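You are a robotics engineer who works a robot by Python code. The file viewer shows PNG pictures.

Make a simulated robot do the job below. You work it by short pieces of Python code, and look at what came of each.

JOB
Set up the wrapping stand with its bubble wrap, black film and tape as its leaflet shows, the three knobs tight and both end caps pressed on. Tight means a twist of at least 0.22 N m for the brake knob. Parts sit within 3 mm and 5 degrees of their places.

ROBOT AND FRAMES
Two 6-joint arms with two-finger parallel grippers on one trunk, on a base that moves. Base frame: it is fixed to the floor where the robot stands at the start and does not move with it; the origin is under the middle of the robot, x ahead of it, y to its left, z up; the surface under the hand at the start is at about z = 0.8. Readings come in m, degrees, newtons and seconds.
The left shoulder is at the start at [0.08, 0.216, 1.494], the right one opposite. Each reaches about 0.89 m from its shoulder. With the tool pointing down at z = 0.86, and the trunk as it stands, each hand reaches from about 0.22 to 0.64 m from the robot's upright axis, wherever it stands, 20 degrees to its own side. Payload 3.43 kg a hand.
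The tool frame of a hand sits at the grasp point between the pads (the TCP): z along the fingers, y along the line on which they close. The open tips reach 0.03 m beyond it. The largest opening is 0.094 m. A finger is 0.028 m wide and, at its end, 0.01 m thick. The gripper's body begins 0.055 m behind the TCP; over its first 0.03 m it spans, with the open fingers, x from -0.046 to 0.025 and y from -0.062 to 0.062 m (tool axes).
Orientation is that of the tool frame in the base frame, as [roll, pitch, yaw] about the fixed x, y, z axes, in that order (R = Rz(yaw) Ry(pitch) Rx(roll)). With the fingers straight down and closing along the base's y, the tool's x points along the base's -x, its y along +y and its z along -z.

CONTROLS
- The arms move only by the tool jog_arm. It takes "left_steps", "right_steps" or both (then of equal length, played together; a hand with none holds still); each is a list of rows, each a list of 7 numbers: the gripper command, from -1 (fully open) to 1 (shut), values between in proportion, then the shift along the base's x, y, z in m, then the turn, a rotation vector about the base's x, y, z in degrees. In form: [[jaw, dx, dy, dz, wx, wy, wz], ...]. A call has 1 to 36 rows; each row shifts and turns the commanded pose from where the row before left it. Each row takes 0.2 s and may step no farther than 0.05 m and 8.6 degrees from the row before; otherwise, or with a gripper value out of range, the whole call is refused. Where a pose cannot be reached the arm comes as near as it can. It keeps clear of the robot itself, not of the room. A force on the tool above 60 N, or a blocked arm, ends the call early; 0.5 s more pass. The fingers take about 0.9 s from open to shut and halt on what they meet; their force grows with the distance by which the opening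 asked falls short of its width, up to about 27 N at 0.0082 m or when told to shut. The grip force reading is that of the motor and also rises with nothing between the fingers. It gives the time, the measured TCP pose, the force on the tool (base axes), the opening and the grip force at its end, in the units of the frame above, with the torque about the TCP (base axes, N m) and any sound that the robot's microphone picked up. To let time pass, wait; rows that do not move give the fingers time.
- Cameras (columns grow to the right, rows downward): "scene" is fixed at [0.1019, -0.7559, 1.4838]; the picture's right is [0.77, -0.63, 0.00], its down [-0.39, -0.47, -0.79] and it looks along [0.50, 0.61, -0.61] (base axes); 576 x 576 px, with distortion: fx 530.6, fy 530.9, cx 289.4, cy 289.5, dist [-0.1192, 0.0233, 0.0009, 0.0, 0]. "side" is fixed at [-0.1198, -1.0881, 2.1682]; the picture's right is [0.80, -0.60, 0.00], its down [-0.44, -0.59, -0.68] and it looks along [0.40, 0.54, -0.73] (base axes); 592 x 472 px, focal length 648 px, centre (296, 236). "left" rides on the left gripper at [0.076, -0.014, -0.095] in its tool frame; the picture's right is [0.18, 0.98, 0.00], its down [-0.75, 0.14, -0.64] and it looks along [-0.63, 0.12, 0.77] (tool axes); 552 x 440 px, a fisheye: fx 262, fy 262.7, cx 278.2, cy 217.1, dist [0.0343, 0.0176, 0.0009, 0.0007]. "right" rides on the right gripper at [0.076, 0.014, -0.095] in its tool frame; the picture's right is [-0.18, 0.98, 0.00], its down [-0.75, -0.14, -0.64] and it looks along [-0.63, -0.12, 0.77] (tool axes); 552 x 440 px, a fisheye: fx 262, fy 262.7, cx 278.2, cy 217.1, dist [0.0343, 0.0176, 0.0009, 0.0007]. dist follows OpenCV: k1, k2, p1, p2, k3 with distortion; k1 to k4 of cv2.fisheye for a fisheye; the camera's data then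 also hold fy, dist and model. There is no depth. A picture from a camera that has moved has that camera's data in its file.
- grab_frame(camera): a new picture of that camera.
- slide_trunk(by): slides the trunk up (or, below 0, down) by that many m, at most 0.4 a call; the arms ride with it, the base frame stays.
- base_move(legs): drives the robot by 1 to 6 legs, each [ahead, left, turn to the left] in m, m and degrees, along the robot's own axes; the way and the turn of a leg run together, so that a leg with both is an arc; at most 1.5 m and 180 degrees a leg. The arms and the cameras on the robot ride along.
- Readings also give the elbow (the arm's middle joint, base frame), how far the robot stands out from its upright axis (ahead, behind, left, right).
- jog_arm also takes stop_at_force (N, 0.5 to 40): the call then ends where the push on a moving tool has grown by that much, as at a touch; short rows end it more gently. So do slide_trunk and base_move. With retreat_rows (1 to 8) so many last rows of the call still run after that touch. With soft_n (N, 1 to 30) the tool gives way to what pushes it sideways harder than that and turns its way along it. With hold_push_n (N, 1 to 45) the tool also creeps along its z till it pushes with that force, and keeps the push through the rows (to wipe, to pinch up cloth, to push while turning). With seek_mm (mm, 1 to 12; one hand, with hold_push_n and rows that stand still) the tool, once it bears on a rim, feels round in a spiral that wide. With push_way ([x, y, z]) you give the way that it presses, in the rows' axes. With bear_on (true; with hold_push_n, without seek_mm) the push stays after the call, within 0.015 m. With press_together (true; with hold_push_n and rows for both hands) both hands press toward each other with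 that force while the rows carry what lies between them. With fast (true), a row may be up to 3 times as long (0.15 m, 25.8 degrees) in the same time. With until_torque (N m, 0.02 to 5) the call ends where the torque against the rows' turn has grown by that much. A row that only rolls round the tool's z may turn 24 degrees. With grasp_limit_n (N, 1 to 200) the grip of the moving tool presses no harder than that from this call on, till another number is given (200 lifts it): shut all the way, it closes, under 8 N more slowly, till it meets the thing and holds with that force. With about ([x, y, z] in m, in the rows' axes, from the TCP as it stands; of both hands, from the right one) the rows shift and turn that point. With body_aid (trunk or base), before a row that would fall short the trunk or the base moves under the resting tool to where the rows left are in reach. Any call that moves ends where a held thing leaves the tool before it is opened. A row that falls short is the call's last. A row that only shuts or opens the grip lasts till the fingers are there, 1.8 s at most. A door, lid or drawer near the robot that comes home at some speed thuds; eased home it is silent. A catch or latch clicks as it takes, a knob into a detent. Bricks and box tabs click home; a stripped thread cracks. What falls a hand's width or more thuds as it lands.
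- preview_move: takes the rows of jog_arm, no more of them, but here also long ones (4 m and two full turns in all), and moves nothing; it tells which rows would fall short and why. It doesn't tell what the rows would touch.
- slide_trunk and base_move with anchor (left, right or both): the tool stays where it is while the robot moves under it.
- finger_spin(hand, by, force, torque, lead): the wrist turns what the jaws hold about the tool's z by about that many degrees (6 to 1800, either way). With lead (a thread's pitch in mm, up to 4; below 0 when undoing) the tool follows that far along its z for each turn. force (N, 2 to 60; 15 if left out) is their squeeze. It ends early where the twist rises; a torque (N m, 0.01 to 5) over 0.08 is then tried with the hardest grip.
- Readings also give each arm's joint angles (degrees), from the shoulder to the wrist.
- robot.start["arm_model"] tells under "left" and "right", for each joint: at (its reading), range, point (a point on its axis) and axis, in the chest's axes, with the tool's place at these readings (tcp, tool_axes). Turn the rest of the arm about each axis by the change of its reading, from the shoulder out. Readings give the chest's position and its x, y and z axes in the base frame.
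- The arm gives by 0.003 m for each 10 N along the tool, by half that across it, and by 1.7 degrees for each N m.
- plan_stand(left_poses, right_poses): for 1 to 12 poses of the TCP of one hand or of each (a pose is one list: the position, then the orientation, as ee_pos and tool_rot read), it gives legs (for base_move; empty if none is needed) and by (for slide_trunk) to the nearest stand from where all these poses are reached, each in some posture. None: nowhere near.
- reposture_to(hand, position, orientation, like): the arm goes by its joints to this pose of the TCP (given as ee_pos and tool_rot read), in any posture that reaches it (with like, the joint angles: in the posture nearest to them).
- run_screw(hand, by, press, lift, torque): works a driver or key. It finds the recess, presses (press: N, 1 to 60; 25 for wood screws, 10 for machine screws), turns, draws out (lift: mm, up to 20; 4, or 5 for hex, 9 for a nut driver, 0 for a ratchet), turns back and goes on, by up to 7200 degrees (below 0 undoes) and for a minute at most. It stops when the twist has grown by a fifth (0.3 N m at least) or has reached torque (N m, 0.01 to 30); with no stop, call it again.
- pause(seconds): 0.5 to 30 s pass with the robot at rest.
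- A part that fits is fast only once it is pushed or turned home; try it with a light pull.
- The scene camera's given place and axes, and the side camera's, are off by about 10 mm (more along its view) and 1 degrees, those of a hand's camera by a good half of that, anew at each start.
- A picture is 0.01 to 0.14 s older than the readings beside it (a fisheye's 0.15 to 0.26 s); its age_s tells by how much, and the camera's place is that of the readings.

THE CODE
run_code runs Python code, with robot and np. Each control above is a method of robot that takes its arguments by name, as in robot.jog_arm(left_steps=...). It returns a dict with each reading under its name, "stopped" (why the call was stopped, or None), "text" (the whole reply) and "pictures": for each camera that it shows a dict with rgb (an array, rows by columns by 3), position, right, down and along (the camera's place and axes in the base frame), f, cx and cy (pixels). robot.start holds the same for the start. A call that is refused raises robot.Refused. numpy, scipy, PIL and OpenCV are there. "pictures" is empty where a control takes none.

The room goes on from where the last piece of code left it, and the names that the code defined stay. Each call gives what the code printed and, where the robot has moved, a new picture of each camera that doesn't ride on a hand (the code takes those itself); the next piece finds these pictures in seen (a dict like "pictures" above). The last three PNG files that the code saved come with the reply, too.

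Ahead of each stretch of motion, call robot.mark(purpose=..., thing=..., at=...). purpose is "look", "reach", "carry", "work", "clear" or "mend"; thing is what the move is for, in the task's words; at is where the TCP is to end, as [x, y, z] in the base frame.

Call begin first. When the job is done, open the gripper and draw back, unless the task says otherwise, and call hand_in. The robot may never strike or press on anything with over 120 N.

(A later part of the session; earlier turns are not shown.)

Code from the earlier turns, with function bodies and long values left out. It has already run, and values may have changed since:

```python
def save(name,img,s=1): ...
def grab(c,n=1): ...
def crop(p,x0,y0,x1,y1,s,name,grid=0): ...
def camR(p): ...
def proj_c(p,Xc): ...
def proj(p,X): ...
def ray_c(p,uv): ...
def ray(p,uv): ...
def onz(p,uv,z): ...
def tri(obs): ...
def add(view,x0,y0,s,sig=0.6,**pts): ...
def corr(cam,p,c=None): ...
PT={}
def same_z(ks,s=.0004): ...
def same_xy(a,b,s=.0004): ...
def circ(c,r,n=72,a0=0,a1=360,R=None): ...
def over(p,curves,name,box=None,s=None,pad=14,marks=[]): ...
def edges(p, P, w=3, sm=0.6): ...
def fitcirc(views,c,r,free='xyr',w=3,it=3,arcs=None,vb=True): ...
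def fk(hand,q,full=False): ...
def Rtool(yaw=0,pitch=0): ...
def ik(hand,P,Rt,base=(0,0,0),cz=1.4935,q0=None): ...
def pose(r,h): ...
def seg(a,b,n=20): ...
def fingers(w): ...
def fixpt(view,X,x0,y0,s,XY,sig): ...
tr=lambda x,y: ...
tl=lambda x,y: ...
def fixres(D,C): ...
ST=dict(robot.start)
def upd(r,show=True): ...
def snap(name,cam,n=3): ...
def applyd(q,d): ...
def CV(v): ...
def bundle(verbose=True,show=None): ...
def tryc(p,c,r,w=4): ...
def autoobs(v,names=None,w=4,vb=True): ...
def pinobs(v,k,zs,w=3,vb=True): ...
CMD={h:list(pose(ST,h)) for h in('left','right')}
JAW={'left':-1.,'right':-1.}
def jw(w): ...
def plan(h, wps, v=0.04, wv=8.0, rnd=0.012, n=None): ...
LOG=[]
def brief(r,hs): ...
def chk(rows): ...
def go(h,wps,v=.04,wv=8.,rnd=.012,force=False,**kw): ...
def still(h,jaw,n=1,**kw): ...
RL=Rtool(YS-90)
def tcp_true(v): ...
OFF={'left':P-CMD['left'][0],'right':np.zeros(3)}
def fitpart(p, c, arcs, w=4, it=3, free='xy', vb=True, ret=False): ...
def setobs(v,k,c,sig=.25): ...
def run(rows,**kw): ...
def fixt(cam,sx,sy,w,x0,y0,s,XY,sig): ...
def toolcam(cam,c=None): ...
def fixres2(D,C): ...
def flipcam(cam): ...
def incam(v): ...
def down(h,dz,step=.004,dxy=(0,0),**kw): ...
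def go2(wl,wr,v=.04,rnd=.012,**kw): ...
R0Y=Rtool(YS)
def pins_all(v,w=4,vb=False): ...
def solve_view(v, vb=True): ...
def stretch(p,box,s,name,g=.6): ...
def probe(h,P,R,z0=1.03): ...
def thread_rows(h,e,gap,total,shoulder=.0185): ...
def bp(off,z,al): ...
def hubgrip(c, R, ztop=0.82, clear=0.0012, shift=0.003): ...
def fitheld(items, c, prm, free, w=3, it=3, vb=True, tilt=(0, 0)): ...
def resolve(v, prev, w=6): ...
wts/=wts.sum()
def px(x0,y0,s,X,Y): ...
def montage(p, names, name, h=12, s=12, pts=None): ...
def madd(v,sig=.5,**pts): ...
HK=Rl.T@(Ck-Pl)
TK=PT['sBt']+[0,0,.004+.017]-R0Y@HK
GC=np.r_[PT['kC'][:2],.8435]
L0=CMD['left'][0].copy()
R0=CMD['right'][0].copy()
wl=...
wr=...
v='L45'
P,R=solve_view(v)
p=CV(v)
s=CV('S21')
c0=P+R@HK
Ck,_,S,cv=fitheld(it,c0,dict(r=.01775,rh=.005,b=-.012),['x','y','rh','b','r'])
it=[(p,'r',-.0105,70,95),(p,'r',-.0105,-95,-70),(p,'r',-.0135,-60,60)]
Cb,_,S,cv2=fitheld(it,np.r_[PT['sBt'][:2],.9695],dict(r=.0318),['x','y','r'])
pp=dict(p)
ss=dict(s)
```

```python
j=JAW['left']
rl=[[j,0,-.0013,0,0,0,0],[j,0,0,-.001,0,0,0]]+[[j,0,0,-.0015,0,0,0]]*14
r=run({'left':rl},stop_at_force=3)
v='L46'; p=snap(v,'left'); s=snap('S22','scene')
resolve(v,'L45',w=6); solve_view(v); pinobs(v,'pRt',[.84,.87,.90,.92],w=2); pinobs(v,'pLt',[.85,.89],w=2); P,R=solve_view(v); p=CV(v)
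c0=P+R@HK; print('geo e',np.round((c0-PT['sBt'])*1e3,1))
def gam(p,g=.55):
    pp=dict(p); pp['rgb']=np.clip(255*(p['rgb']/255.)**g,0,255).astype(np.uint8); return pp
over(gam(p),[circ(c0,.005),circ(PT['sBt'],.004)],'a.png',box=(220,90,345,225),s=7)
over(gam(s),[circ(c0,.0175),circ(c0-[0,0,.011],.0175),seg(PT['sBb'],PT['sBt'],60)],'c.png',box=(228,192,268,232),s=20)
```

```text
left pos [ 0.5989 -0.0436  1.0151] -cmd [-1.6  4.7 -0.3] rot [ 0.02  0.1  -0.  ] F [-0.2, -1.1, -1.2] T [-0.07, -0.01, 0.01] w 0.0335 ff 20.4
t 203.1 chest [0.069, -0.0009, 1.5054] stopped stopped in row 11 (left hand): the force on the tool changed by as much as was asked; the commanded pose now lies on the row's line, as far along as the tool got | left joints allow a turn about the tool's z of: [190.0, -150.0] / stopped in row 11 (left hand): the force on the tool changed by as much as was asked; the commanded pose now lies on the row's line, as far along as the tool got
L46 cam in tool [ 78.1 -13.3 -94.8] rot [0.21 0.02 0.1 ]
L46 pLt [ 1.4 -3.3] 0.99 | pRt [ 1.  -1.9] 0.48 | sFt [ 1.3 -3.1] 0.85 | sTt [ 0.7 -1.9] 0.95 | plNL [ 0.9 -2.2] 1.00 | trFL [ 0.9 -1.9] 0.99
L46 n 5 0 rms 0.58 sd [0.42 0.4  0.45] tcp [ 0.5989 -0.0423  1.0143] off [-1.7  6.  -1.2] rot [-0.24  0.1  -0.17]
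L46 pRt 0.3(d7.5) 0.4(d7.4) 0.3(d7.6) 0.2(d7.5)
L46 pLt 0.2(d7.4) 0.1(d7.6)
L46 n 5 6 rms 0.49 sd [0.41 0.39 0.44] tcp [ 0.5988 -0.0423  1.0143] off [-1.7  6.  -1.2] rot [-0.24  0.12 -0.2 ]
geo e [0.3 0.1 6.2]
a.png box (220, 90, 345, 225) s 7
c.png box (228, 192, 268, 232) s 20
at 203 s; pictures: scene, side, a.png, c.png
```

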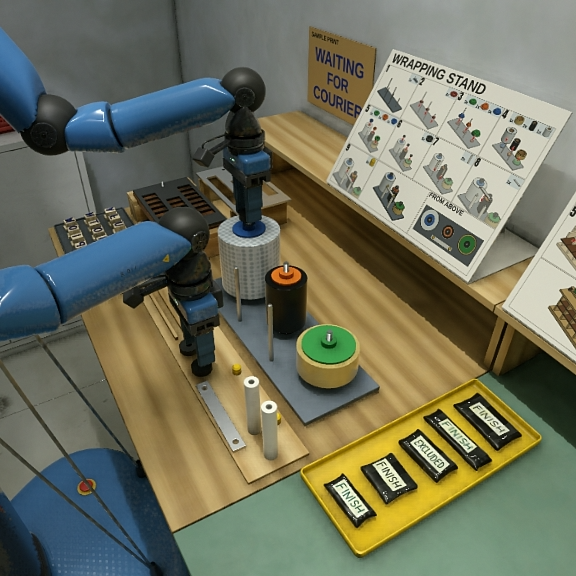

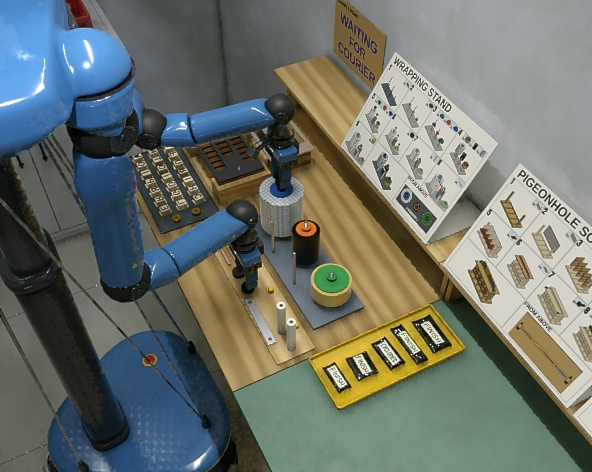

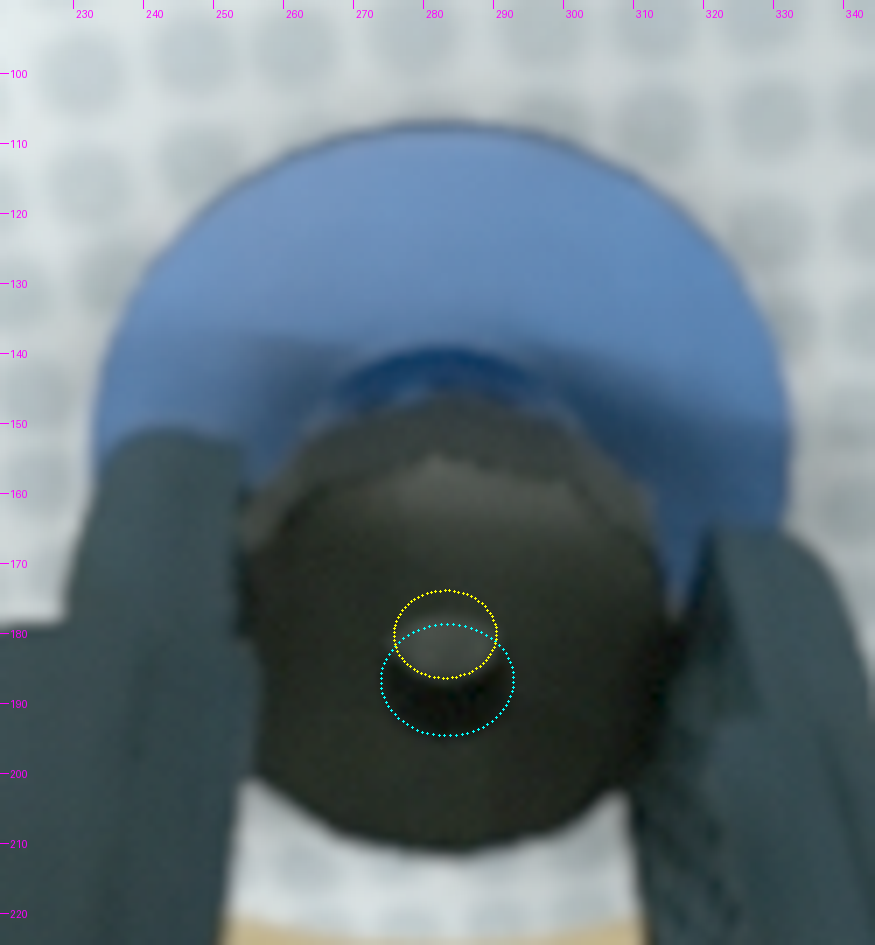

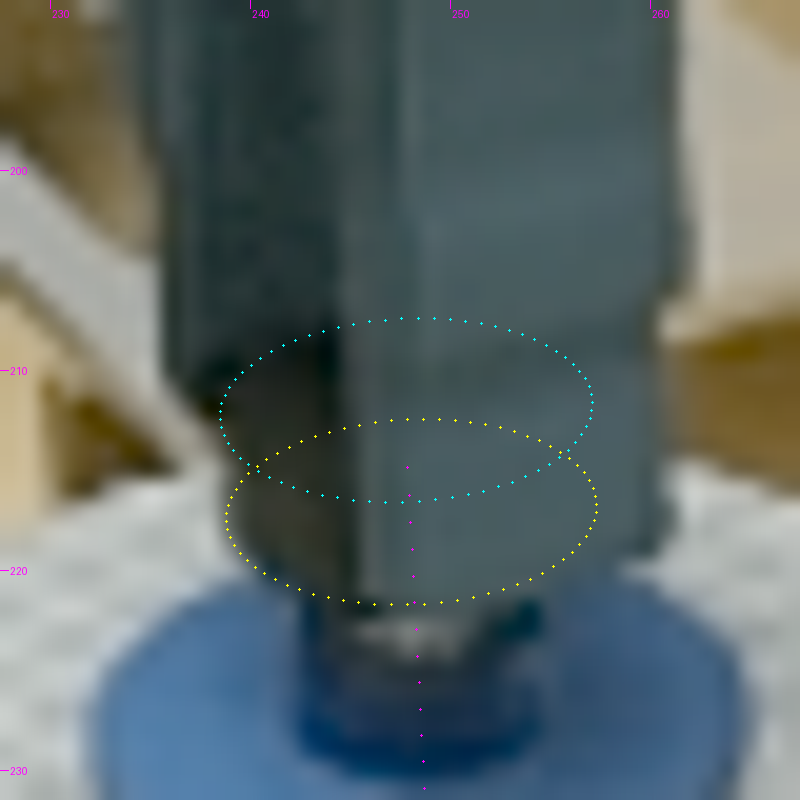

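```python
robot.mark(purpose='work',thing='knob for the bubble wrap spindle',at=[.5989,-.0428,1.008])
r=run({'left':[[j,0,0,0,0,0,0]]+[[j,0,0,0,0,0,-22.5]]*8},hold_push_n=4,until_torque=.25,about=[.0001,-.0004,-.022])
print(LOG[-1])
v='L47'; p=snap(v,'left'); s=snap('S23','scene')
crop(gam(p),220,90,345,225,7,'a.png',10); save('b.png',p['rgb'],2)
```

```text
left pos [ 0.5984 -0.0429  1.0145] -cmd [-2.1  5.4 -0.9] rot [ 0.1  -0.01  0.4 ] F [-2.9, 2.7, 1.7] T [-0.04, 0.05, 0.03] w 0.0335 ff 19.6
t 205.7 chest [0.0688, 0.0001, 1.5061] stopped None | left joints allow a turn about the tool's z of: [10.0, -330.0]
time_s: 205.7
left_ee_pos: [0.5984, -0.0429, 1.0145]
left_tool_rot: [-179.9, 0.0, -8.3]
left_ft_force: [-2.9, 2.7, 1.7]
left_ft_torque: [-0.04, 0.05, 0.03]
left_grip_width: 0.0335
left_finger_force: 19.6
left_joint angles: [-24.1, 23.2, 0.0, 79.2, -0.1, -102.4, -158.3]
left_elbow: [0.3236, 0.1181, 1.1877]
right_ee_pos: [0.3956, -0.1736, 0.8849]
right_tool_rot: [179.6, 0.2, 171.4]
right_ft_force: [-0.5, 0.2, 0.1]
right_ft_torque: [0.02, 0.01, -0.01]
right_grip_width: 0.0502
right_finger_force: 0.0
right_joint angles: [-16.3, -12.4, 0.0, 99.3, 0.4, -86.5, 18.9]
right_elbow: [0.0864, -0.23, 1.1461]
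left joints allow a turn about the tool's z of: [10.0, -330.0]
trunk travel left (down, up): [-0.837, 0.003]
robot x, y, heading: [0.0699, -0.0001, -6.2]
stands out: [0.636, 0.392, 0.319, 0.321]
chest position: [0.0688, 0.0001, 1.5061]
chest axes: [[0.9945, -0.1047, 0.0005], [0.1047, 0.9945, -0.0003], [-0.0005, 0.0004, 1.0]]
L47 cam in tool [ 75.  -12.5 -95. ] rot [0.01 0.   0.03]
at 206 s; pictures: scene, side, a.png, b.png
```

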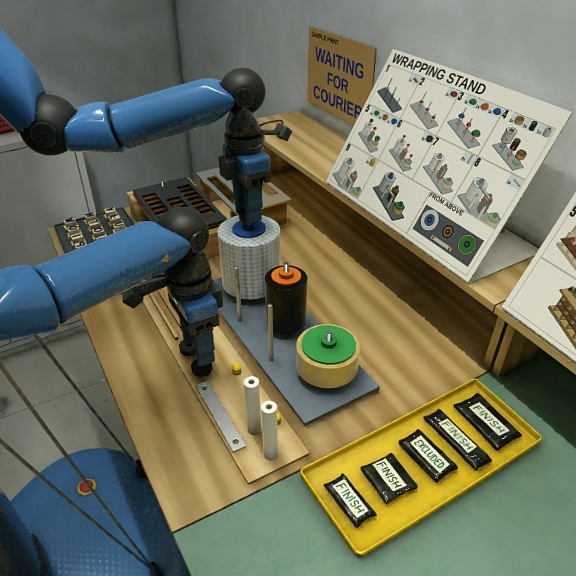

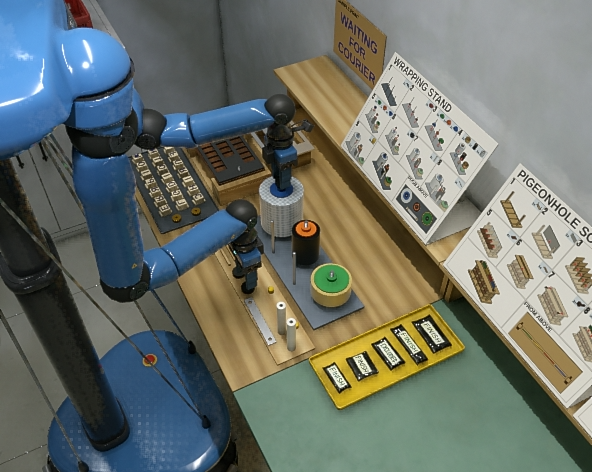

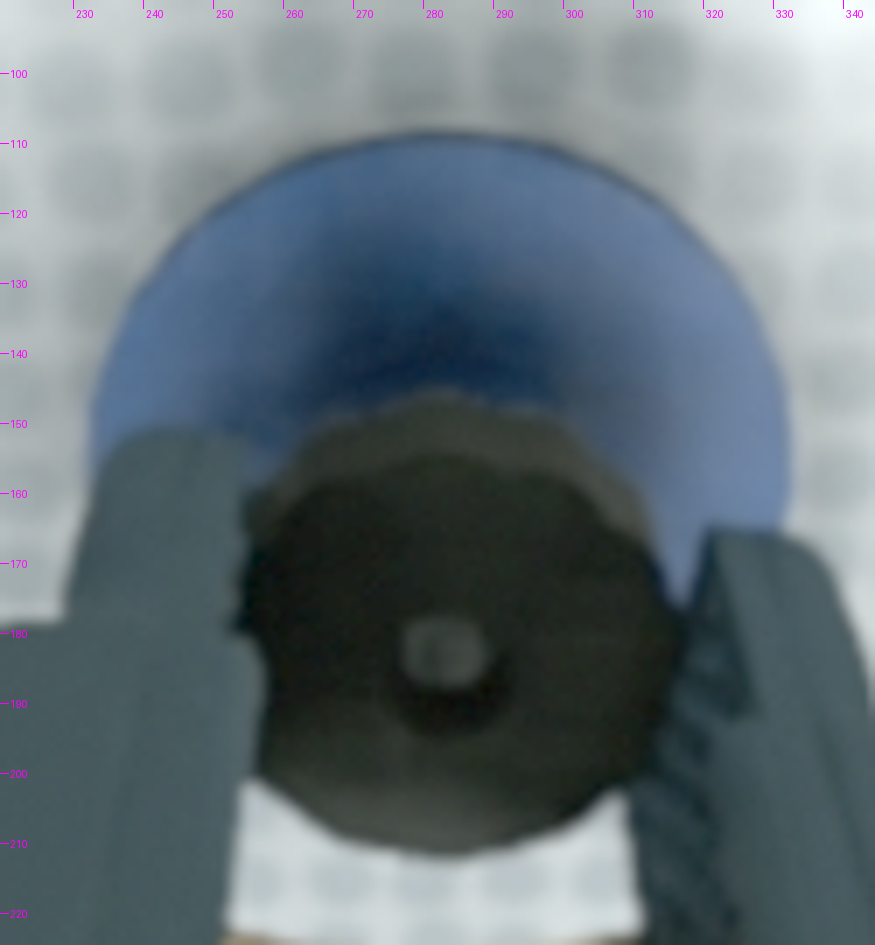

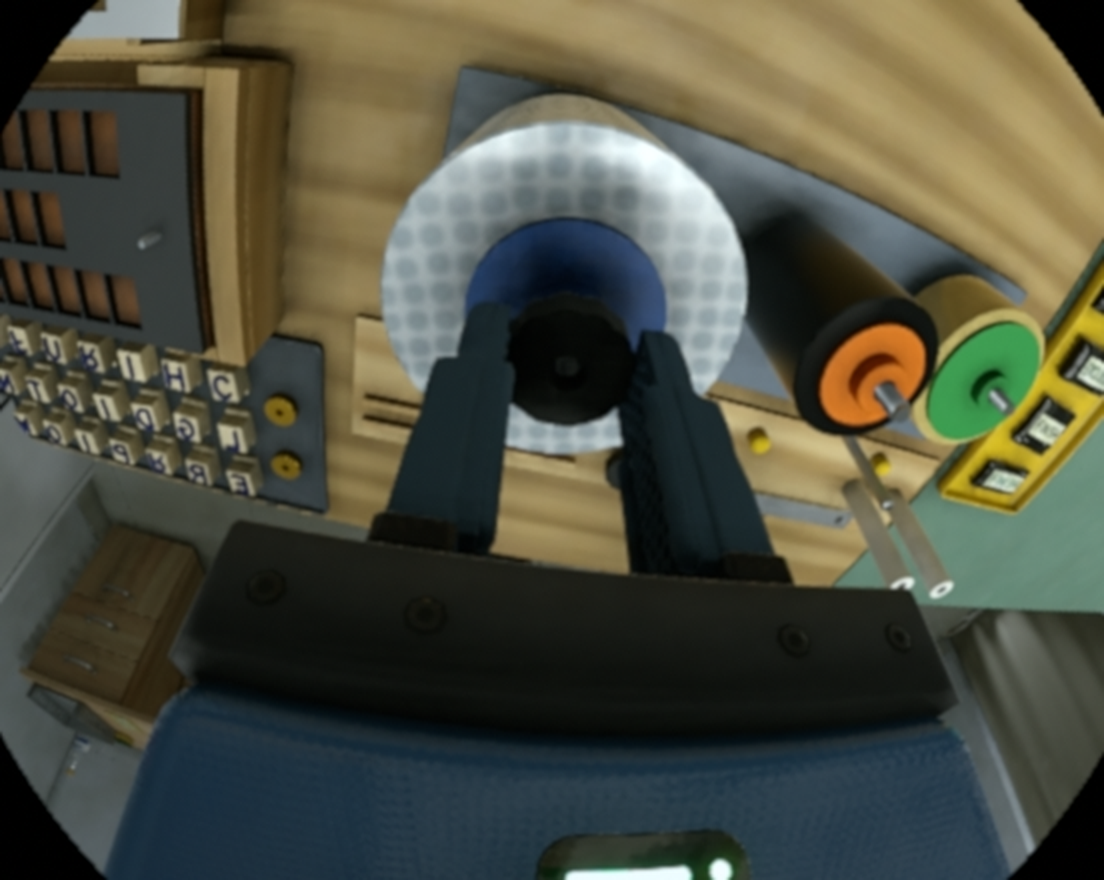

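```python
r=run({'left':[[1,-.0004,.0004,0,0,0,0]]},grasp_limit_n=200)
r=robot.finger_spin(hand='left',by=1800,force=15,torque=.33,lead=1.5); upd(r)
```

```text
left pos [ 0.5984 -0.0429  1.0145] -cmd [-1.3  5.6 -1.2] rot [ 0.08 -0.11  0.3 ] F [0.8, 3.3, 2.3] T [0.03, 0.0, 0.01] w 0.0329 ff 26.2
t 206.4 chest [0.0688, -0.0013, 1.5056] stopped None | left joints allow a turn about the tool's z of: [10.0, -330.0]
time_s: 275.1
left_ee_pos: [0.5987, -0.0434, 1.0087]
left_tool_rot: [179.6, -0.7, 1.0]
left_ft_force: [0.6, -0.2, -0.3]
left_mean force: [-0.32, -0.01, -0.6]
left_ft_torque: [0.0, -0.01, -0.02]
left_grip_width: 0.0512
left_finger_force: 0.1
left_joint angles: [-24.1, 22.6, 0.0, 79.4, 0.0, -101.2, -148.9]
left_elbow: [0.3213, 0.1193, 1.1845]
right_ee_pos: [0.3962, -0.1739, 0.8846]
right_tool_rot: [179.6, 0.1, 171.4]
right_ft_force: [0.3, -0.2, 0.5]
right_mean force: [-0.15, -0.04, 0.14]
right_ft_torque: [-0.03, -0.03, 0.02]
right_grip_width: 0.0502
right_finger_force: 0.0
right_joint angles: [-16.3, -12.4, 0.0, 99.2, 0.4, -86.5, 18.9]
right_elbow: [0.0864, -0.23, 1.1461]
trunk travel left (down, up): [-0.837, 0.003]
robot x, y, heading: [0.0699, -0.0001, -6.2]
stands out: [0.632, 0.392, 0.319, 0.321]
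chest position: [0.0689, -0.0017, 1.5056]
chest axes: [[0.9945, -0.1047, -0.0002], [0.1047, 0.9945, 0.0], [0.0002, -0.0001, 1.0]]
fingers rolled: 1070.0
strokes: 7
at 275 s; pictures: scene, side
```

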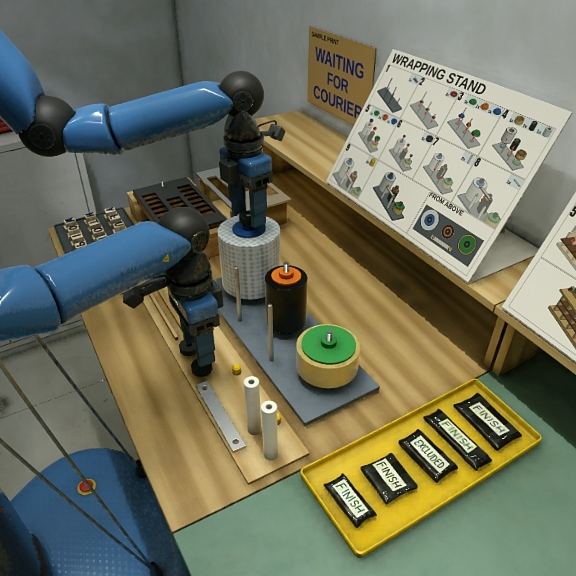

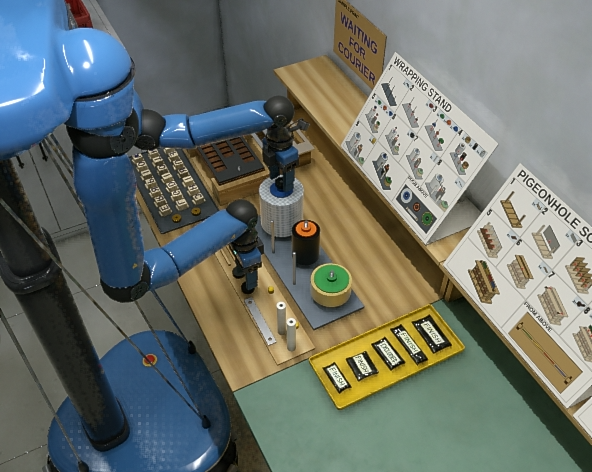

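```python
print({k:r[k] for k in r if k not in('text','pictures') and not k.startswith(('left_','right_','chest'))})
v='L48'; p=snap(v,'left'); s=snap('S24','scene')
crop(gam(p),220,90,345,225,7,'a.png',10); crop(gam(s,.7),215,185,285,250,12,'c.png',10)
```

```text
{'stopped': None, 'time_s': 275.1, 'trunk travel left (down, up)': [-0.837, 0.003], 'robot x, y, heading': [0.0699, -0.0001, -6.2], 'stands out': [0.632, 0.392, 0.319, 0.321], 'fingers rolled': 1070.0, 'strokes': 7}
L48 cam in tool [ 75.7 -15.  -95. ] rot [ 0.01 -0.18 -0.02]
at 275 s; pictures: a.png, c.png
```

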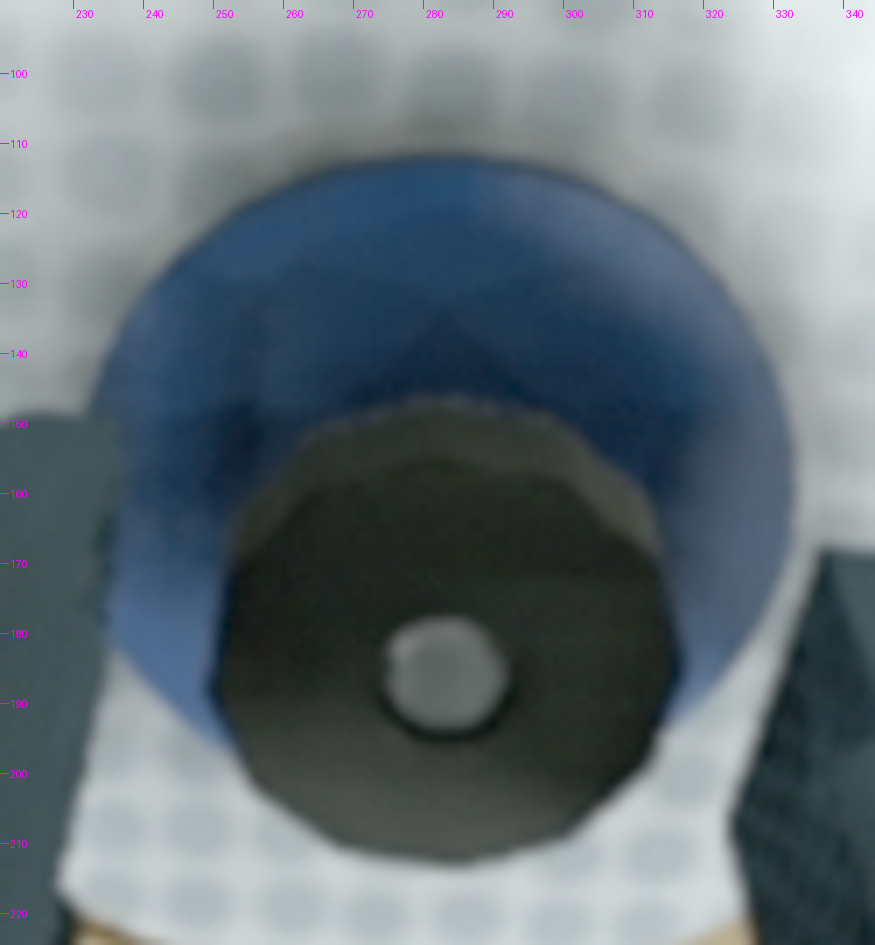

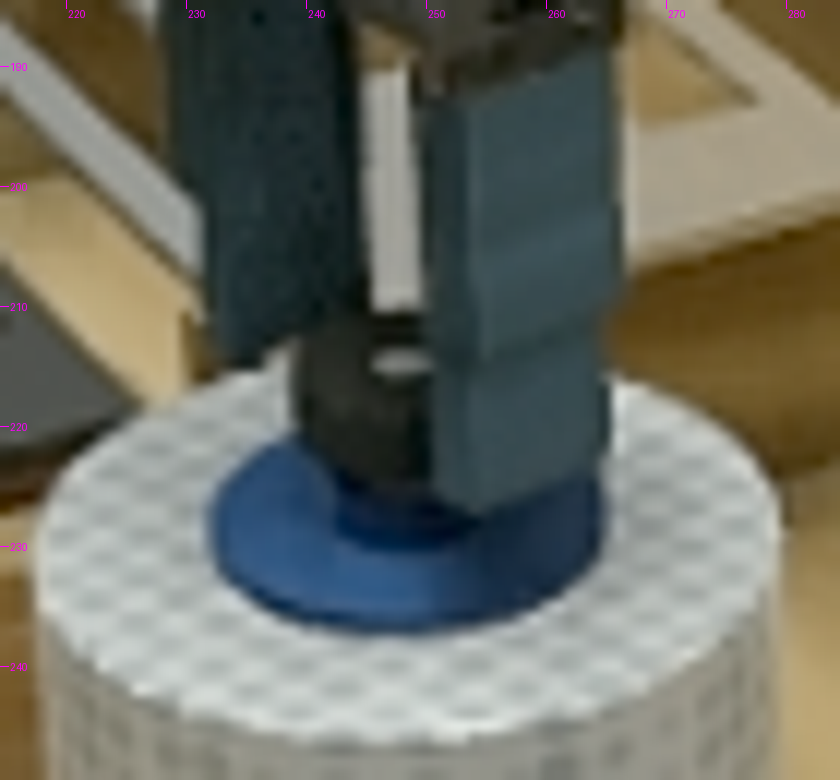

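```python
r=robot.finger_spin(hand='left',by=720,force=15,torque=.33,lead=1.5); upd(r)
v='L49'; p=snap(v,'left'); crop(gam(p),220,90,345,225,7,'a.png',10)
```

```text
time_s: 309.2
left_ee_pos: [0.5984, -0.0419, 1.0073]
left_tool_rot: [-179.6, 0.8, 172.7]
left_ft_force: [0.4, 0.1, 0.1]
left_mean force: [-0.13, 0.23, 0.18]
left_ft_torque: [-0.02, 0.0, -0.02]
left_grip_width: 0.0514
left_finger_force: 0.1
left_joint angles: [-24.0, 22.5, 0.0, 79.1, 0.1, -100.6, 22.8]
left_elbow: [0.3212, 0.1203, 1.1853]
right_ee_pos: [0.3962, -0.1739, 0.8846]
right_tool_rot: [179.6, 0.1, 171.4]
right_ft_force: [0.1, 0.9, 0.4]
right_mean force: [-0.1, -0.17, 0.15]
right_ft_torque: [0.03, 0.01, 0.01]
right_grip_width: 0.0502
right_finger_force: 0.0
right_joint angles: [-16.3, -12.4, 0.0, 99.2, 0.4, -86.5, 18.9]
right_elbow: [0.0864, -0.23, 1.1461]
trunk travel left (down, up): [-0.837, 0.003]
robot x, y, heading: [0.0698, -0.0001, -6.2]
stands out: [0.58, 0.392, 0.319, 0.321]
chest position: [0.0689, -0.0017, 1.5056]
chest axes: [[0.9945, -0.1047, -0.0002], [0.1047, 0.9945, 0.0001], [0.0002, -0.0001, 1.0]]
fingers rolled: 209.0
strokes: 4
stopped: the twist at the wrist rose to the torque asked for
L49 cam in tool [ 77.2 -15.1 -94.7] rot [-0.01 -0.09 -0.02]
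at 309 s; pictures: scene, side, a.png
```

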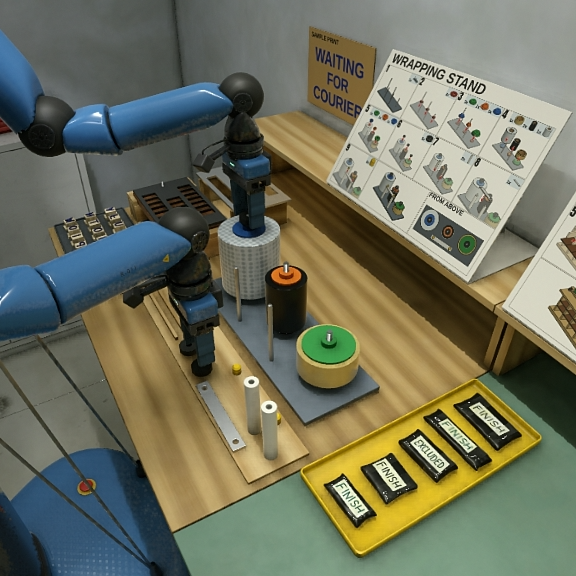

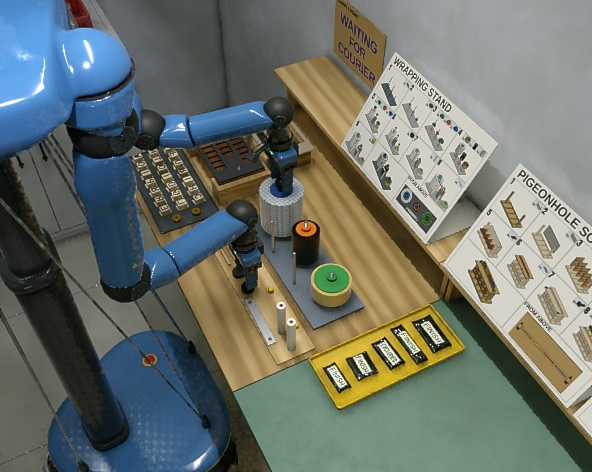

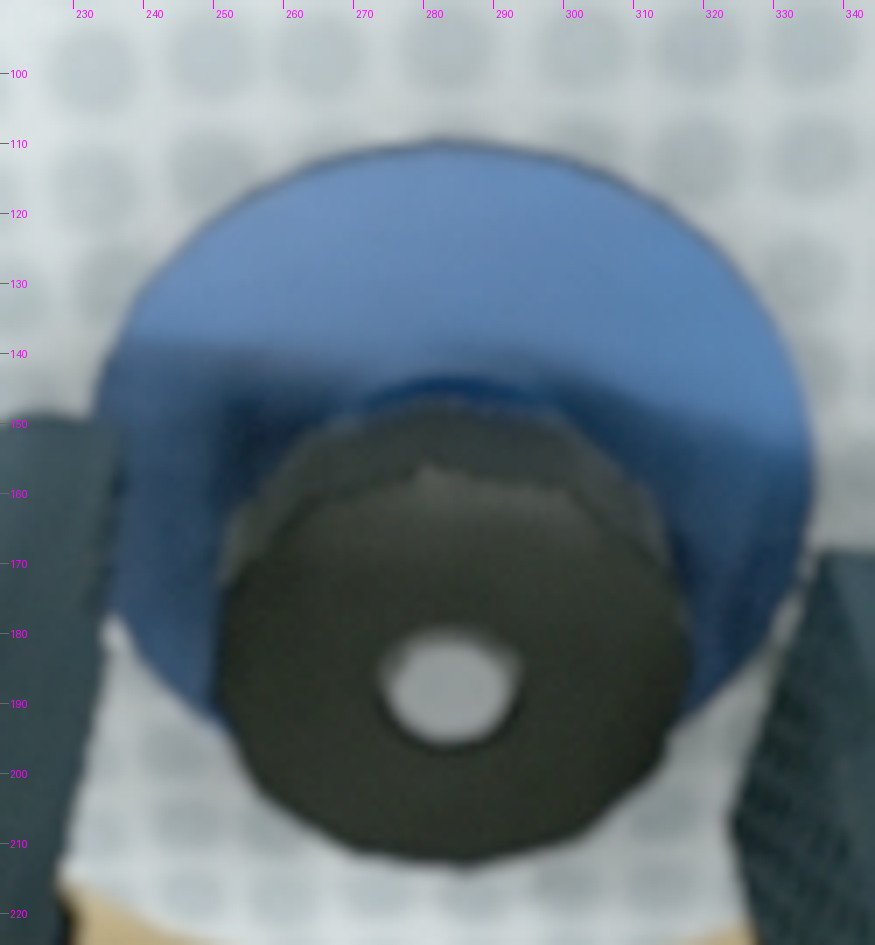

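```python
def resync(h):
    P,R=pose(ST,h); CMD[h][0]=P-OFF[h]; CMD[h][1]=R.copy(); JAW[h]=jw(ST[h+'_grip_width'])
OFF['left']=np.array([-.0018,.005,0]); resync('left')
autoobs('R42',['kB','kC','barL'],w=6); Pr,Rr=solve_view('R42'); pr=CV('R42')
over(pr,[circ(PT['kC'],.005),circ(PT['kC'],.0176),circ(PT['kB'],.005),np.array([PT[k] for k in('cap1','cap2','barL','barR','slvL','pLb','pRb')])],'a.png',box=(0,0,552,440),s=2)
print(GC-Pr)
```

```text
R42 kB[ 0.  -0.3] kC[ 0.1 -0.2] barL[ 0. -0.]
R42 n 3 0 rms 0.17 sd [0.31 0.3  0.36] tcp [ 0.3952 -0.1746  0.8847] off [-1.6 -1.1  3.7] rot [ 0.43 -0.2   0.1 ]
a.png box (0, 0, 552, 440) s 2
[-0.0004  0.0006 -0.0412]
at 309 s; pictures: a.png
```

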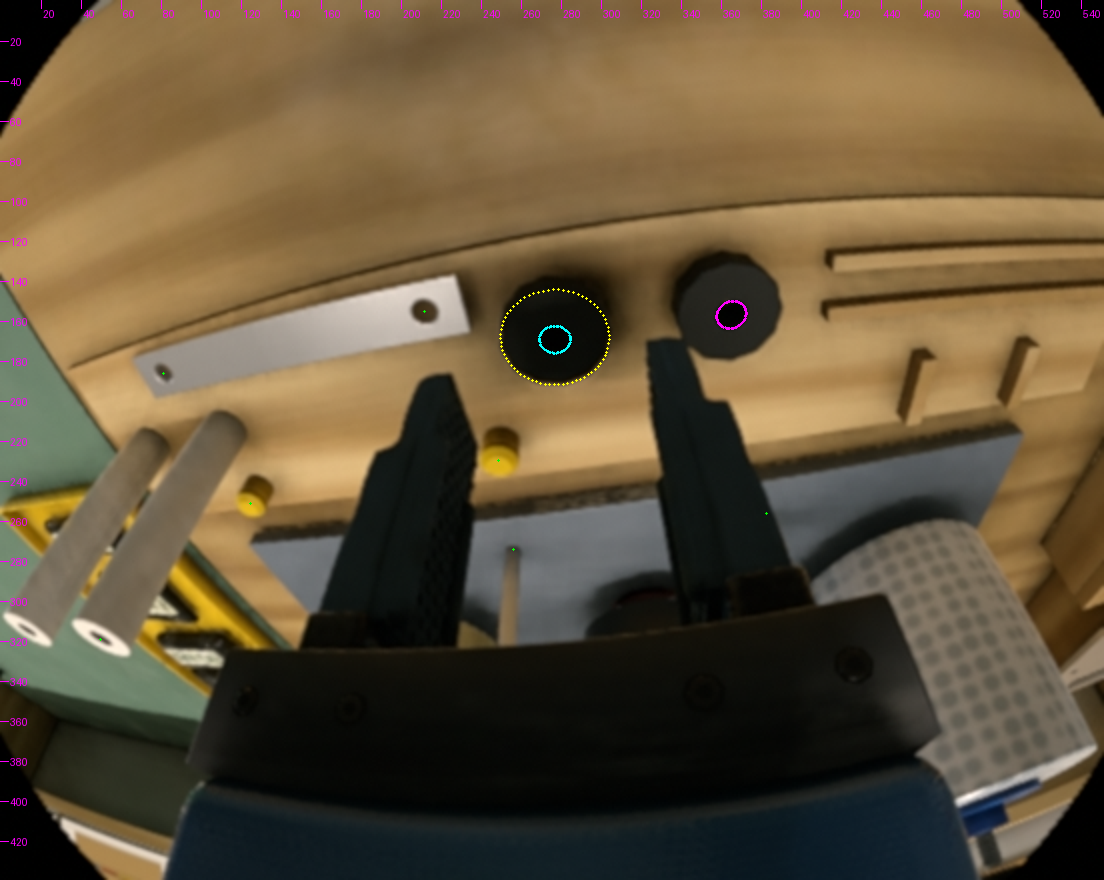

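```python
dr=GC-Pr; n=9
rr=np.c_[np.linspace(JAW['right'],jw(.044),n),np.outer(wts,dr),np.zeros((n,3))]
rl=np.c_[np.full(n,JAW['left']),np.outer(wts,[0,0,.028]),np.zeros((n,3))]
robot.mark(purpose='reach',thing='knob for the tape spindle',at=list(GC))
r=run({'left':rl,'right':rr},stop_at_force=4)
if not r['stopped']: r=run({'right':[[1,0,0,0,0,0,0]]},grasp_limit_n=200)
pr=snap('R43','right'); autoobs('R43',['kB','barL'],w=6); Pr,Rr=solve_view('R43'); pr=CV('R43')
it=[(pr,'r',-.0005,150,210),(pr,'r','b',-50,50),(pr,'rh',0,0,360)]
Ck,_,S,cv=fitheld(it,PT['kC'],dict(r=.0176,rh=.005,b=-.012),['x','y','rh','b','r']); print(Ck-Pr)
HK=Rr.T@(Ck-Pr); print(HK)
over(gam(pr),cv,'b.png',box=(190,120,380,280),s=5)
```

```text
left pos [ 0.5989 -0.0422  1.0343] -cmd [-1.3  4.7 -1. ] rot [0. 0. 0.] F [-0.3, -1.0, 0.1] T [-0.01, 0.01, -0.01] w 0.0514 ff 0.1
right pos [ 0.3964 -0.1743  0.844 ] -cmd [ 0.  -1.4  4.2] rot [ 0.38 -0.16  0.1 ] F [0.0, -0.3, 0.7] T [0.02, 0.02, -0.02] w 0.0437 ff 0.1
t 311.6 chest [0.0689, -0.0017, 1.5056] stopped None | left joints allow a turn about the tool's z of: [190.0, -150.0] / right joints allow a turn about the tool's z of: [150.0, -190.0]
right pos [ 0.3966 -0.1744  0.8445] -cmd [ 0.2 -1.5  4.7] rot [ 0.4  -0.06  0.1 ] F [-0.3, 0.6, 2.1] T [0.01, 0.03, -0.03] w 0.0339 ff 27.4
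t 312.6 chest [0.0687, -0.0016, 1.5056] stopped None | right joints allow a turn about the tool's z of: [150.0, -190.0]
R43 cam in tool [ 77.6  15.1 -92.7] rot [-0.16 -0.02  0.05]
R43 kB[-1.1 -0.3] barL[-1.   0.2]
R43 n 2 0 rms 0.10 sd [0.26 0.27 0.26] tcp [ 0.3959 -0.1741  0.8439] off [-0.5 -1.2  4. ] rot [ 0.55 -0.13  0.07]
c [ 0.3949 -0.1733  0.8232] tilt [0. 0.] {'r': np.float64(17.57), 'rh': np.float64(5.32), 'b': np.float64(-11.66)} 15:-0.00/0.20 14:-0.03/0.43 73:0.00/0.22
[-0.001   0.0008 -0.0207]
[0.0011 0.0005 0.0207]
b.png box (190, 120, 380, 280) s 5
at 313 s; pictures: scene, side, b.png
```

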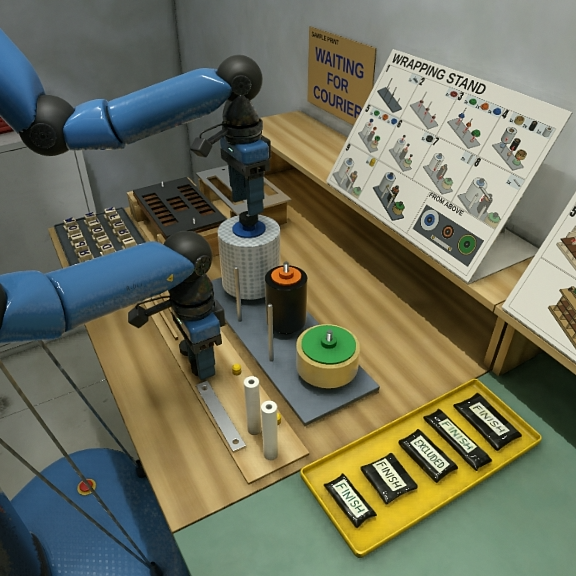

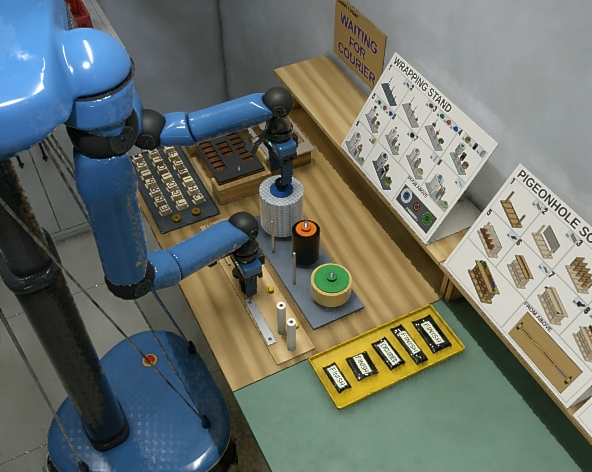

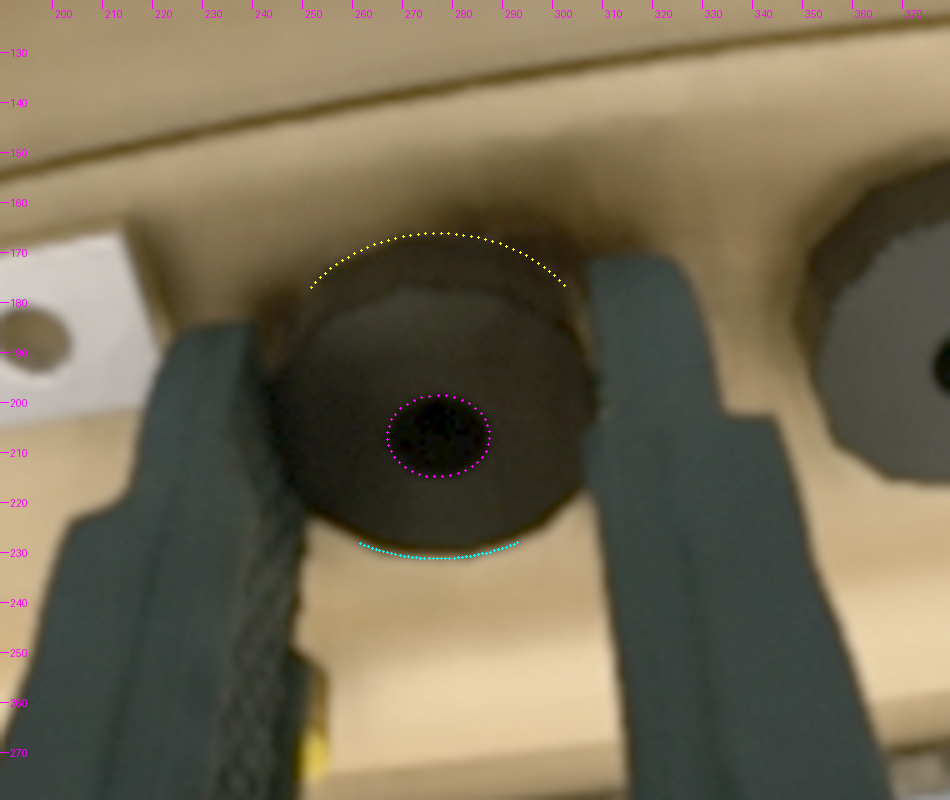

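```python
OFF['right']=np.array([-.002,-.0003,.0025]); OFF['left']=np.array([-.0018,.005,-.0005])
ST_T=PT['sTt']+[-.0004,-.0004,0]
TK=ST_T+[0,0,.003+.017]-R0Y@HK; GK=np.r_[PT['kB'][:2],.8425]; print(TK)
L0=CMD['left'][0].copy(); R0=CMD['right'][0].copy()
wr=[(R0+[0,0,.05],R0Y,None),(np.array([.435,-.215,.988]),R0Y,None),(np.array([.545,-.31,.985]),R0Y,None),(TK-OFF['right'],R0Y,None)]
wl=[(np.array([.5,-.02,1.03]),R0Y,None),(np.array([.415,-.08,.98]),R0Y,None),(GK+[0,0,.04]-OFF['left'],R0Y,jw(.05))]
robot.mark(purpose='carry',thing='knob for the tape spindle',at=list(TK))
r=go2(wl,wr,v=.035)
v='R44'; p=snap(v,'right'); s=snap('S25','scene'); pl=snap('L50','left')
over(p,[np.array([PT[k] for k in('plNR','plFR','sBt','sFt','sTt','pRt','pLt','trFR','cap2')])],'a.png',box=(0,0,552,440),s=2)
montage(p,['pLt','pRt','sFt','plNR','plFR','trFR'],'b.png')
```

```text
[ 0.558  -0.3197  0.9496]
left pos [ 0.4033 -0.1179  0.8832] -cmd [-2.5  3.7  0.2] rot [-0.15  0.33 -0.3 ] F [0.0, 0.1, 0.4] T [-0.01, -0.02, -0.01] w 0.0504 ff 0.0
right pos [ 0.559  -0.3193  0.9504] -cmd [-1.   0.1  3.3] rot [ 0.38 -0.16  0.1 ] F [-0.2, -0.1, 0.4] T [-0.01, 0.02, 0.0] w 0.0339 ff 26.8
t 316.1 chest [0.069, -0.0018, 1.5056] stopped None | left joints allow a turn about the tool's z of: [210.0, -120.0] / right joints allow a turn about the tool's z of: [170.0, -160.0]
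R44 cam in tool [ 75.6  14.1 -93.9] rot [-0.11 -0.01  0.02]
L50 cam in tool [ 78.3 -14.8 -95.2] rot [ 0.07 -0.08 -0.17]
a.png box (0, 0, 552, 440) s 2
at 316 s; pictures: scene, side, a.png, b.png
```

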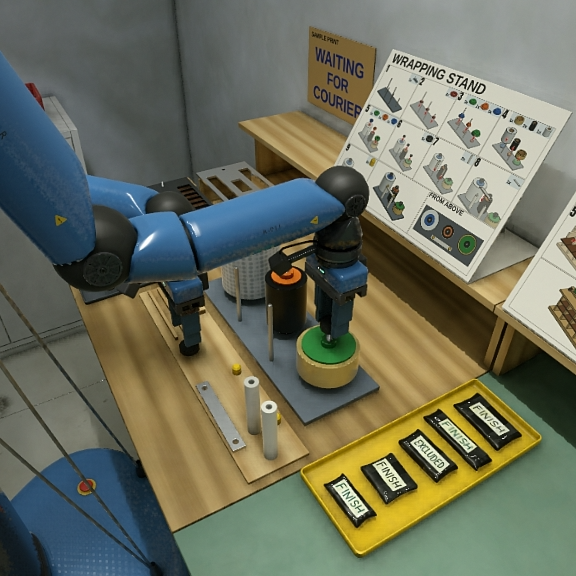

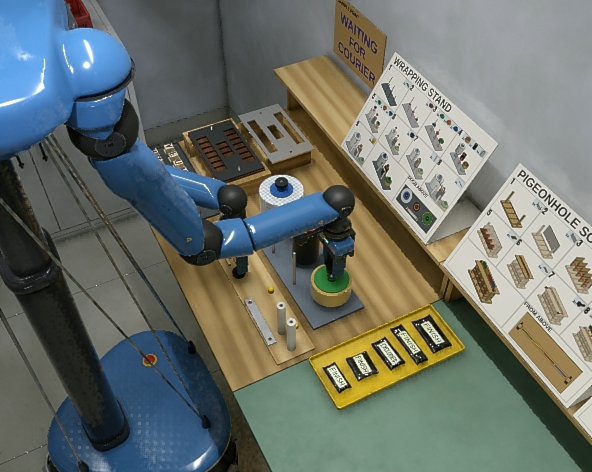

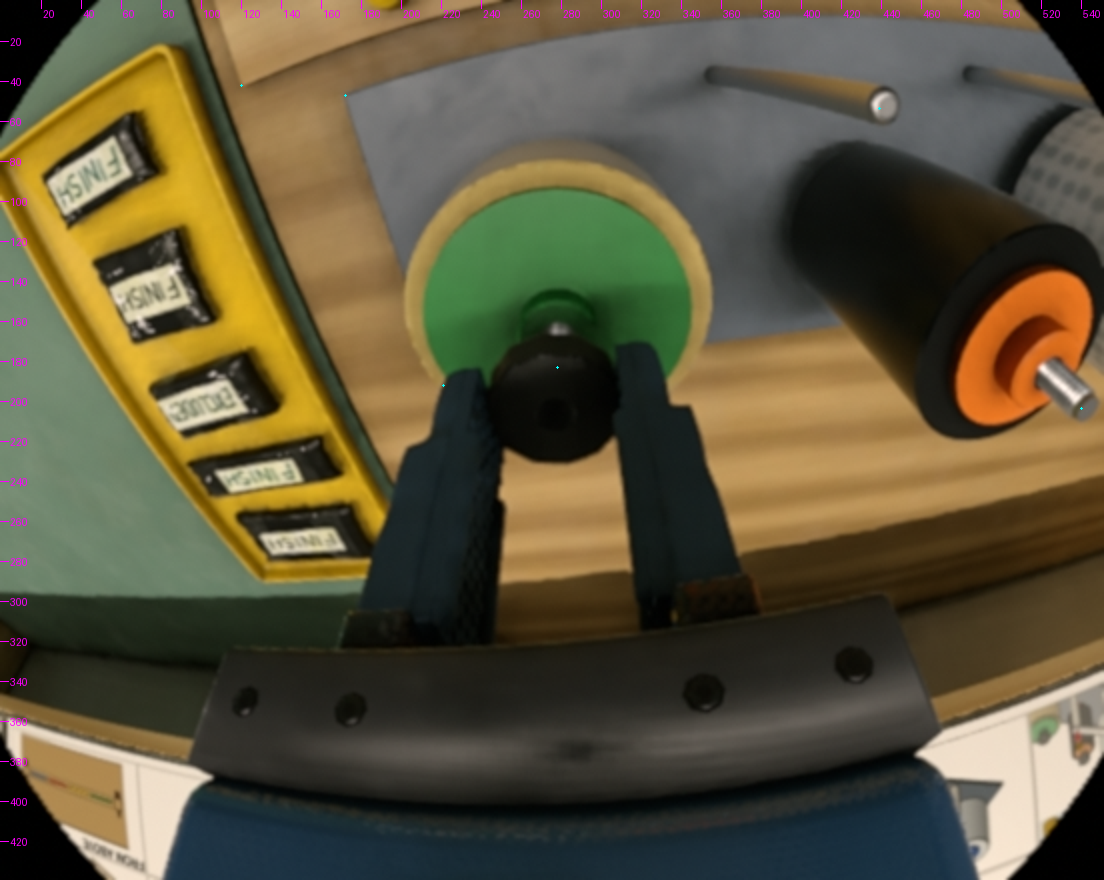

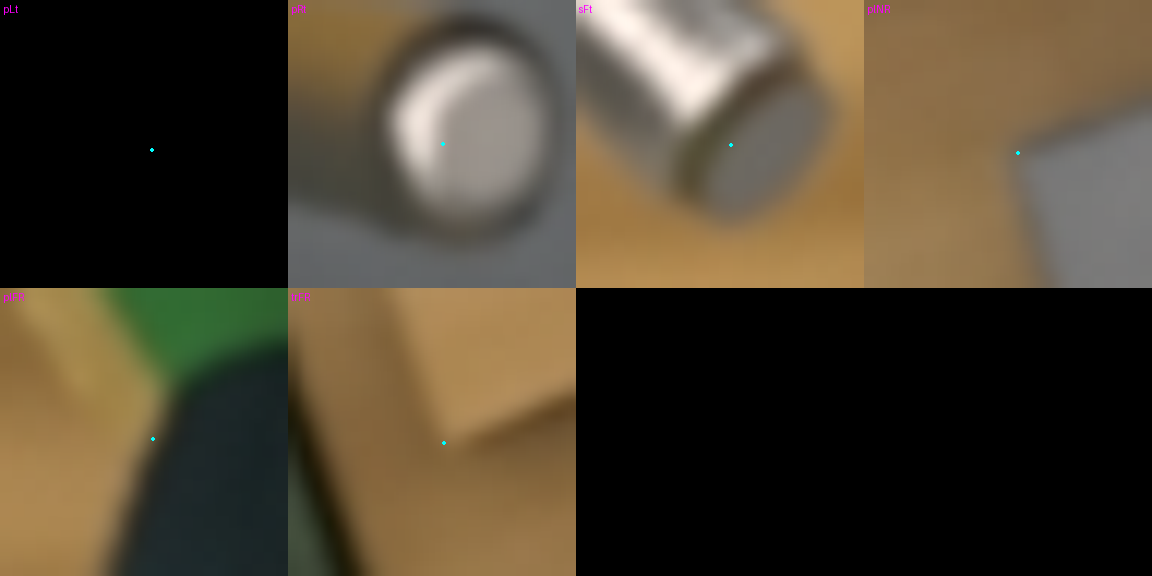

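```python
madd(v,sig=.6,pRt=(480,133),sFt=(766,152),plNR=(1010,153),trFR=(444,449))
solve_view(v); pinobs(v,'pRt',[.84,.87,.90,.92],w=2); pinobs(v,'sFt',[.95],w=2);P,R=solve_view(v); p=CV(v); s=CV('S25')
c0=P+R@HK; print('geo e',np.round((c0-PT['sTt'])*1e3,1))
it=[(p,'r',-.0105,70,110),(p,'r',-.0105,-110,-70),(p,'r',-.0135,-60,60)]
Cb,_,S,cv2=fitheld(it,np.r_[PT['sTt'][:2],.892],dict(r=.045),['x','y','r']); print('cone',np.round((Cb-PT['sTt'])*1e3,1))
over(gam(p),[circ(c0,.0053),circ(c0,.0176),circ(np.r_[PT['sTt'][:2],.892],.005),circ(np.r_[PT['sTt'][:2],.892],.013)]+cv2,'a.png',box=(205,85,355,240),s=6)
over(gam(s),[circ(c0,.0175),circ(c0-[0,0,.011],.0175),seg(PT['sTb'],PT['sTt'],60)],'c.png',box=(305,308,350,353),s=18)
autoobs('L50',['kB','barL','barR'],w=6); Pl,Rl=solve_view('L50'); print(GK-Pl)
```

```text
R44 n 4 0 rms 0.58 sd [0.3  0.35 0.32] tcp [ 0.5597 -0.3212  0.9491] off [-0.4 -1.8  2. ] rot [ 0.49 -0.14 -0.02]
R44 pRt 0.3(d7.5) 0.2(d7.6) -0.1(d7.5) 0.1(d7.8)
R44 sFt 0.5(d9.4)
R44 n 4 5 rms 0.50 sd [0.27 0.34 0.32] tcp [ 0.5596 -0.3212  0.9491] off [-0.4 -1.9  2. ] rot [ 0.49 -0.16 -0.05]
geo e [ 1.3 -1.8 19.5]
c [ 0.5567 -0.3188  0.892 ] tilt [0. 0.] {'r': np.float64(44.91)} 10:-0.05/0.21 10:0.01/0.19 30:-0.00/0.22
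cone [ -0.7  -0.2 -16.9]
a.png box (205, 85, 355, 240) s 6
c.png box (305, 308, 350, 353) s 18
L50 kB[-1.2  1.2] barL[-1.2  0.4] barR[-1.1 -0.5]
L50 n 3 0 rms 0.42 sd [0.36 0.3  0.36] tcp [ 0.4027 -0.1174  0.8818] off [-3.1  4.2 -1.2] rot [-0.2   0.22 -0.2 ]
[ 0.0013  0.0008 -0.0393]
at 316 s; pictures: a.png, c.png
```

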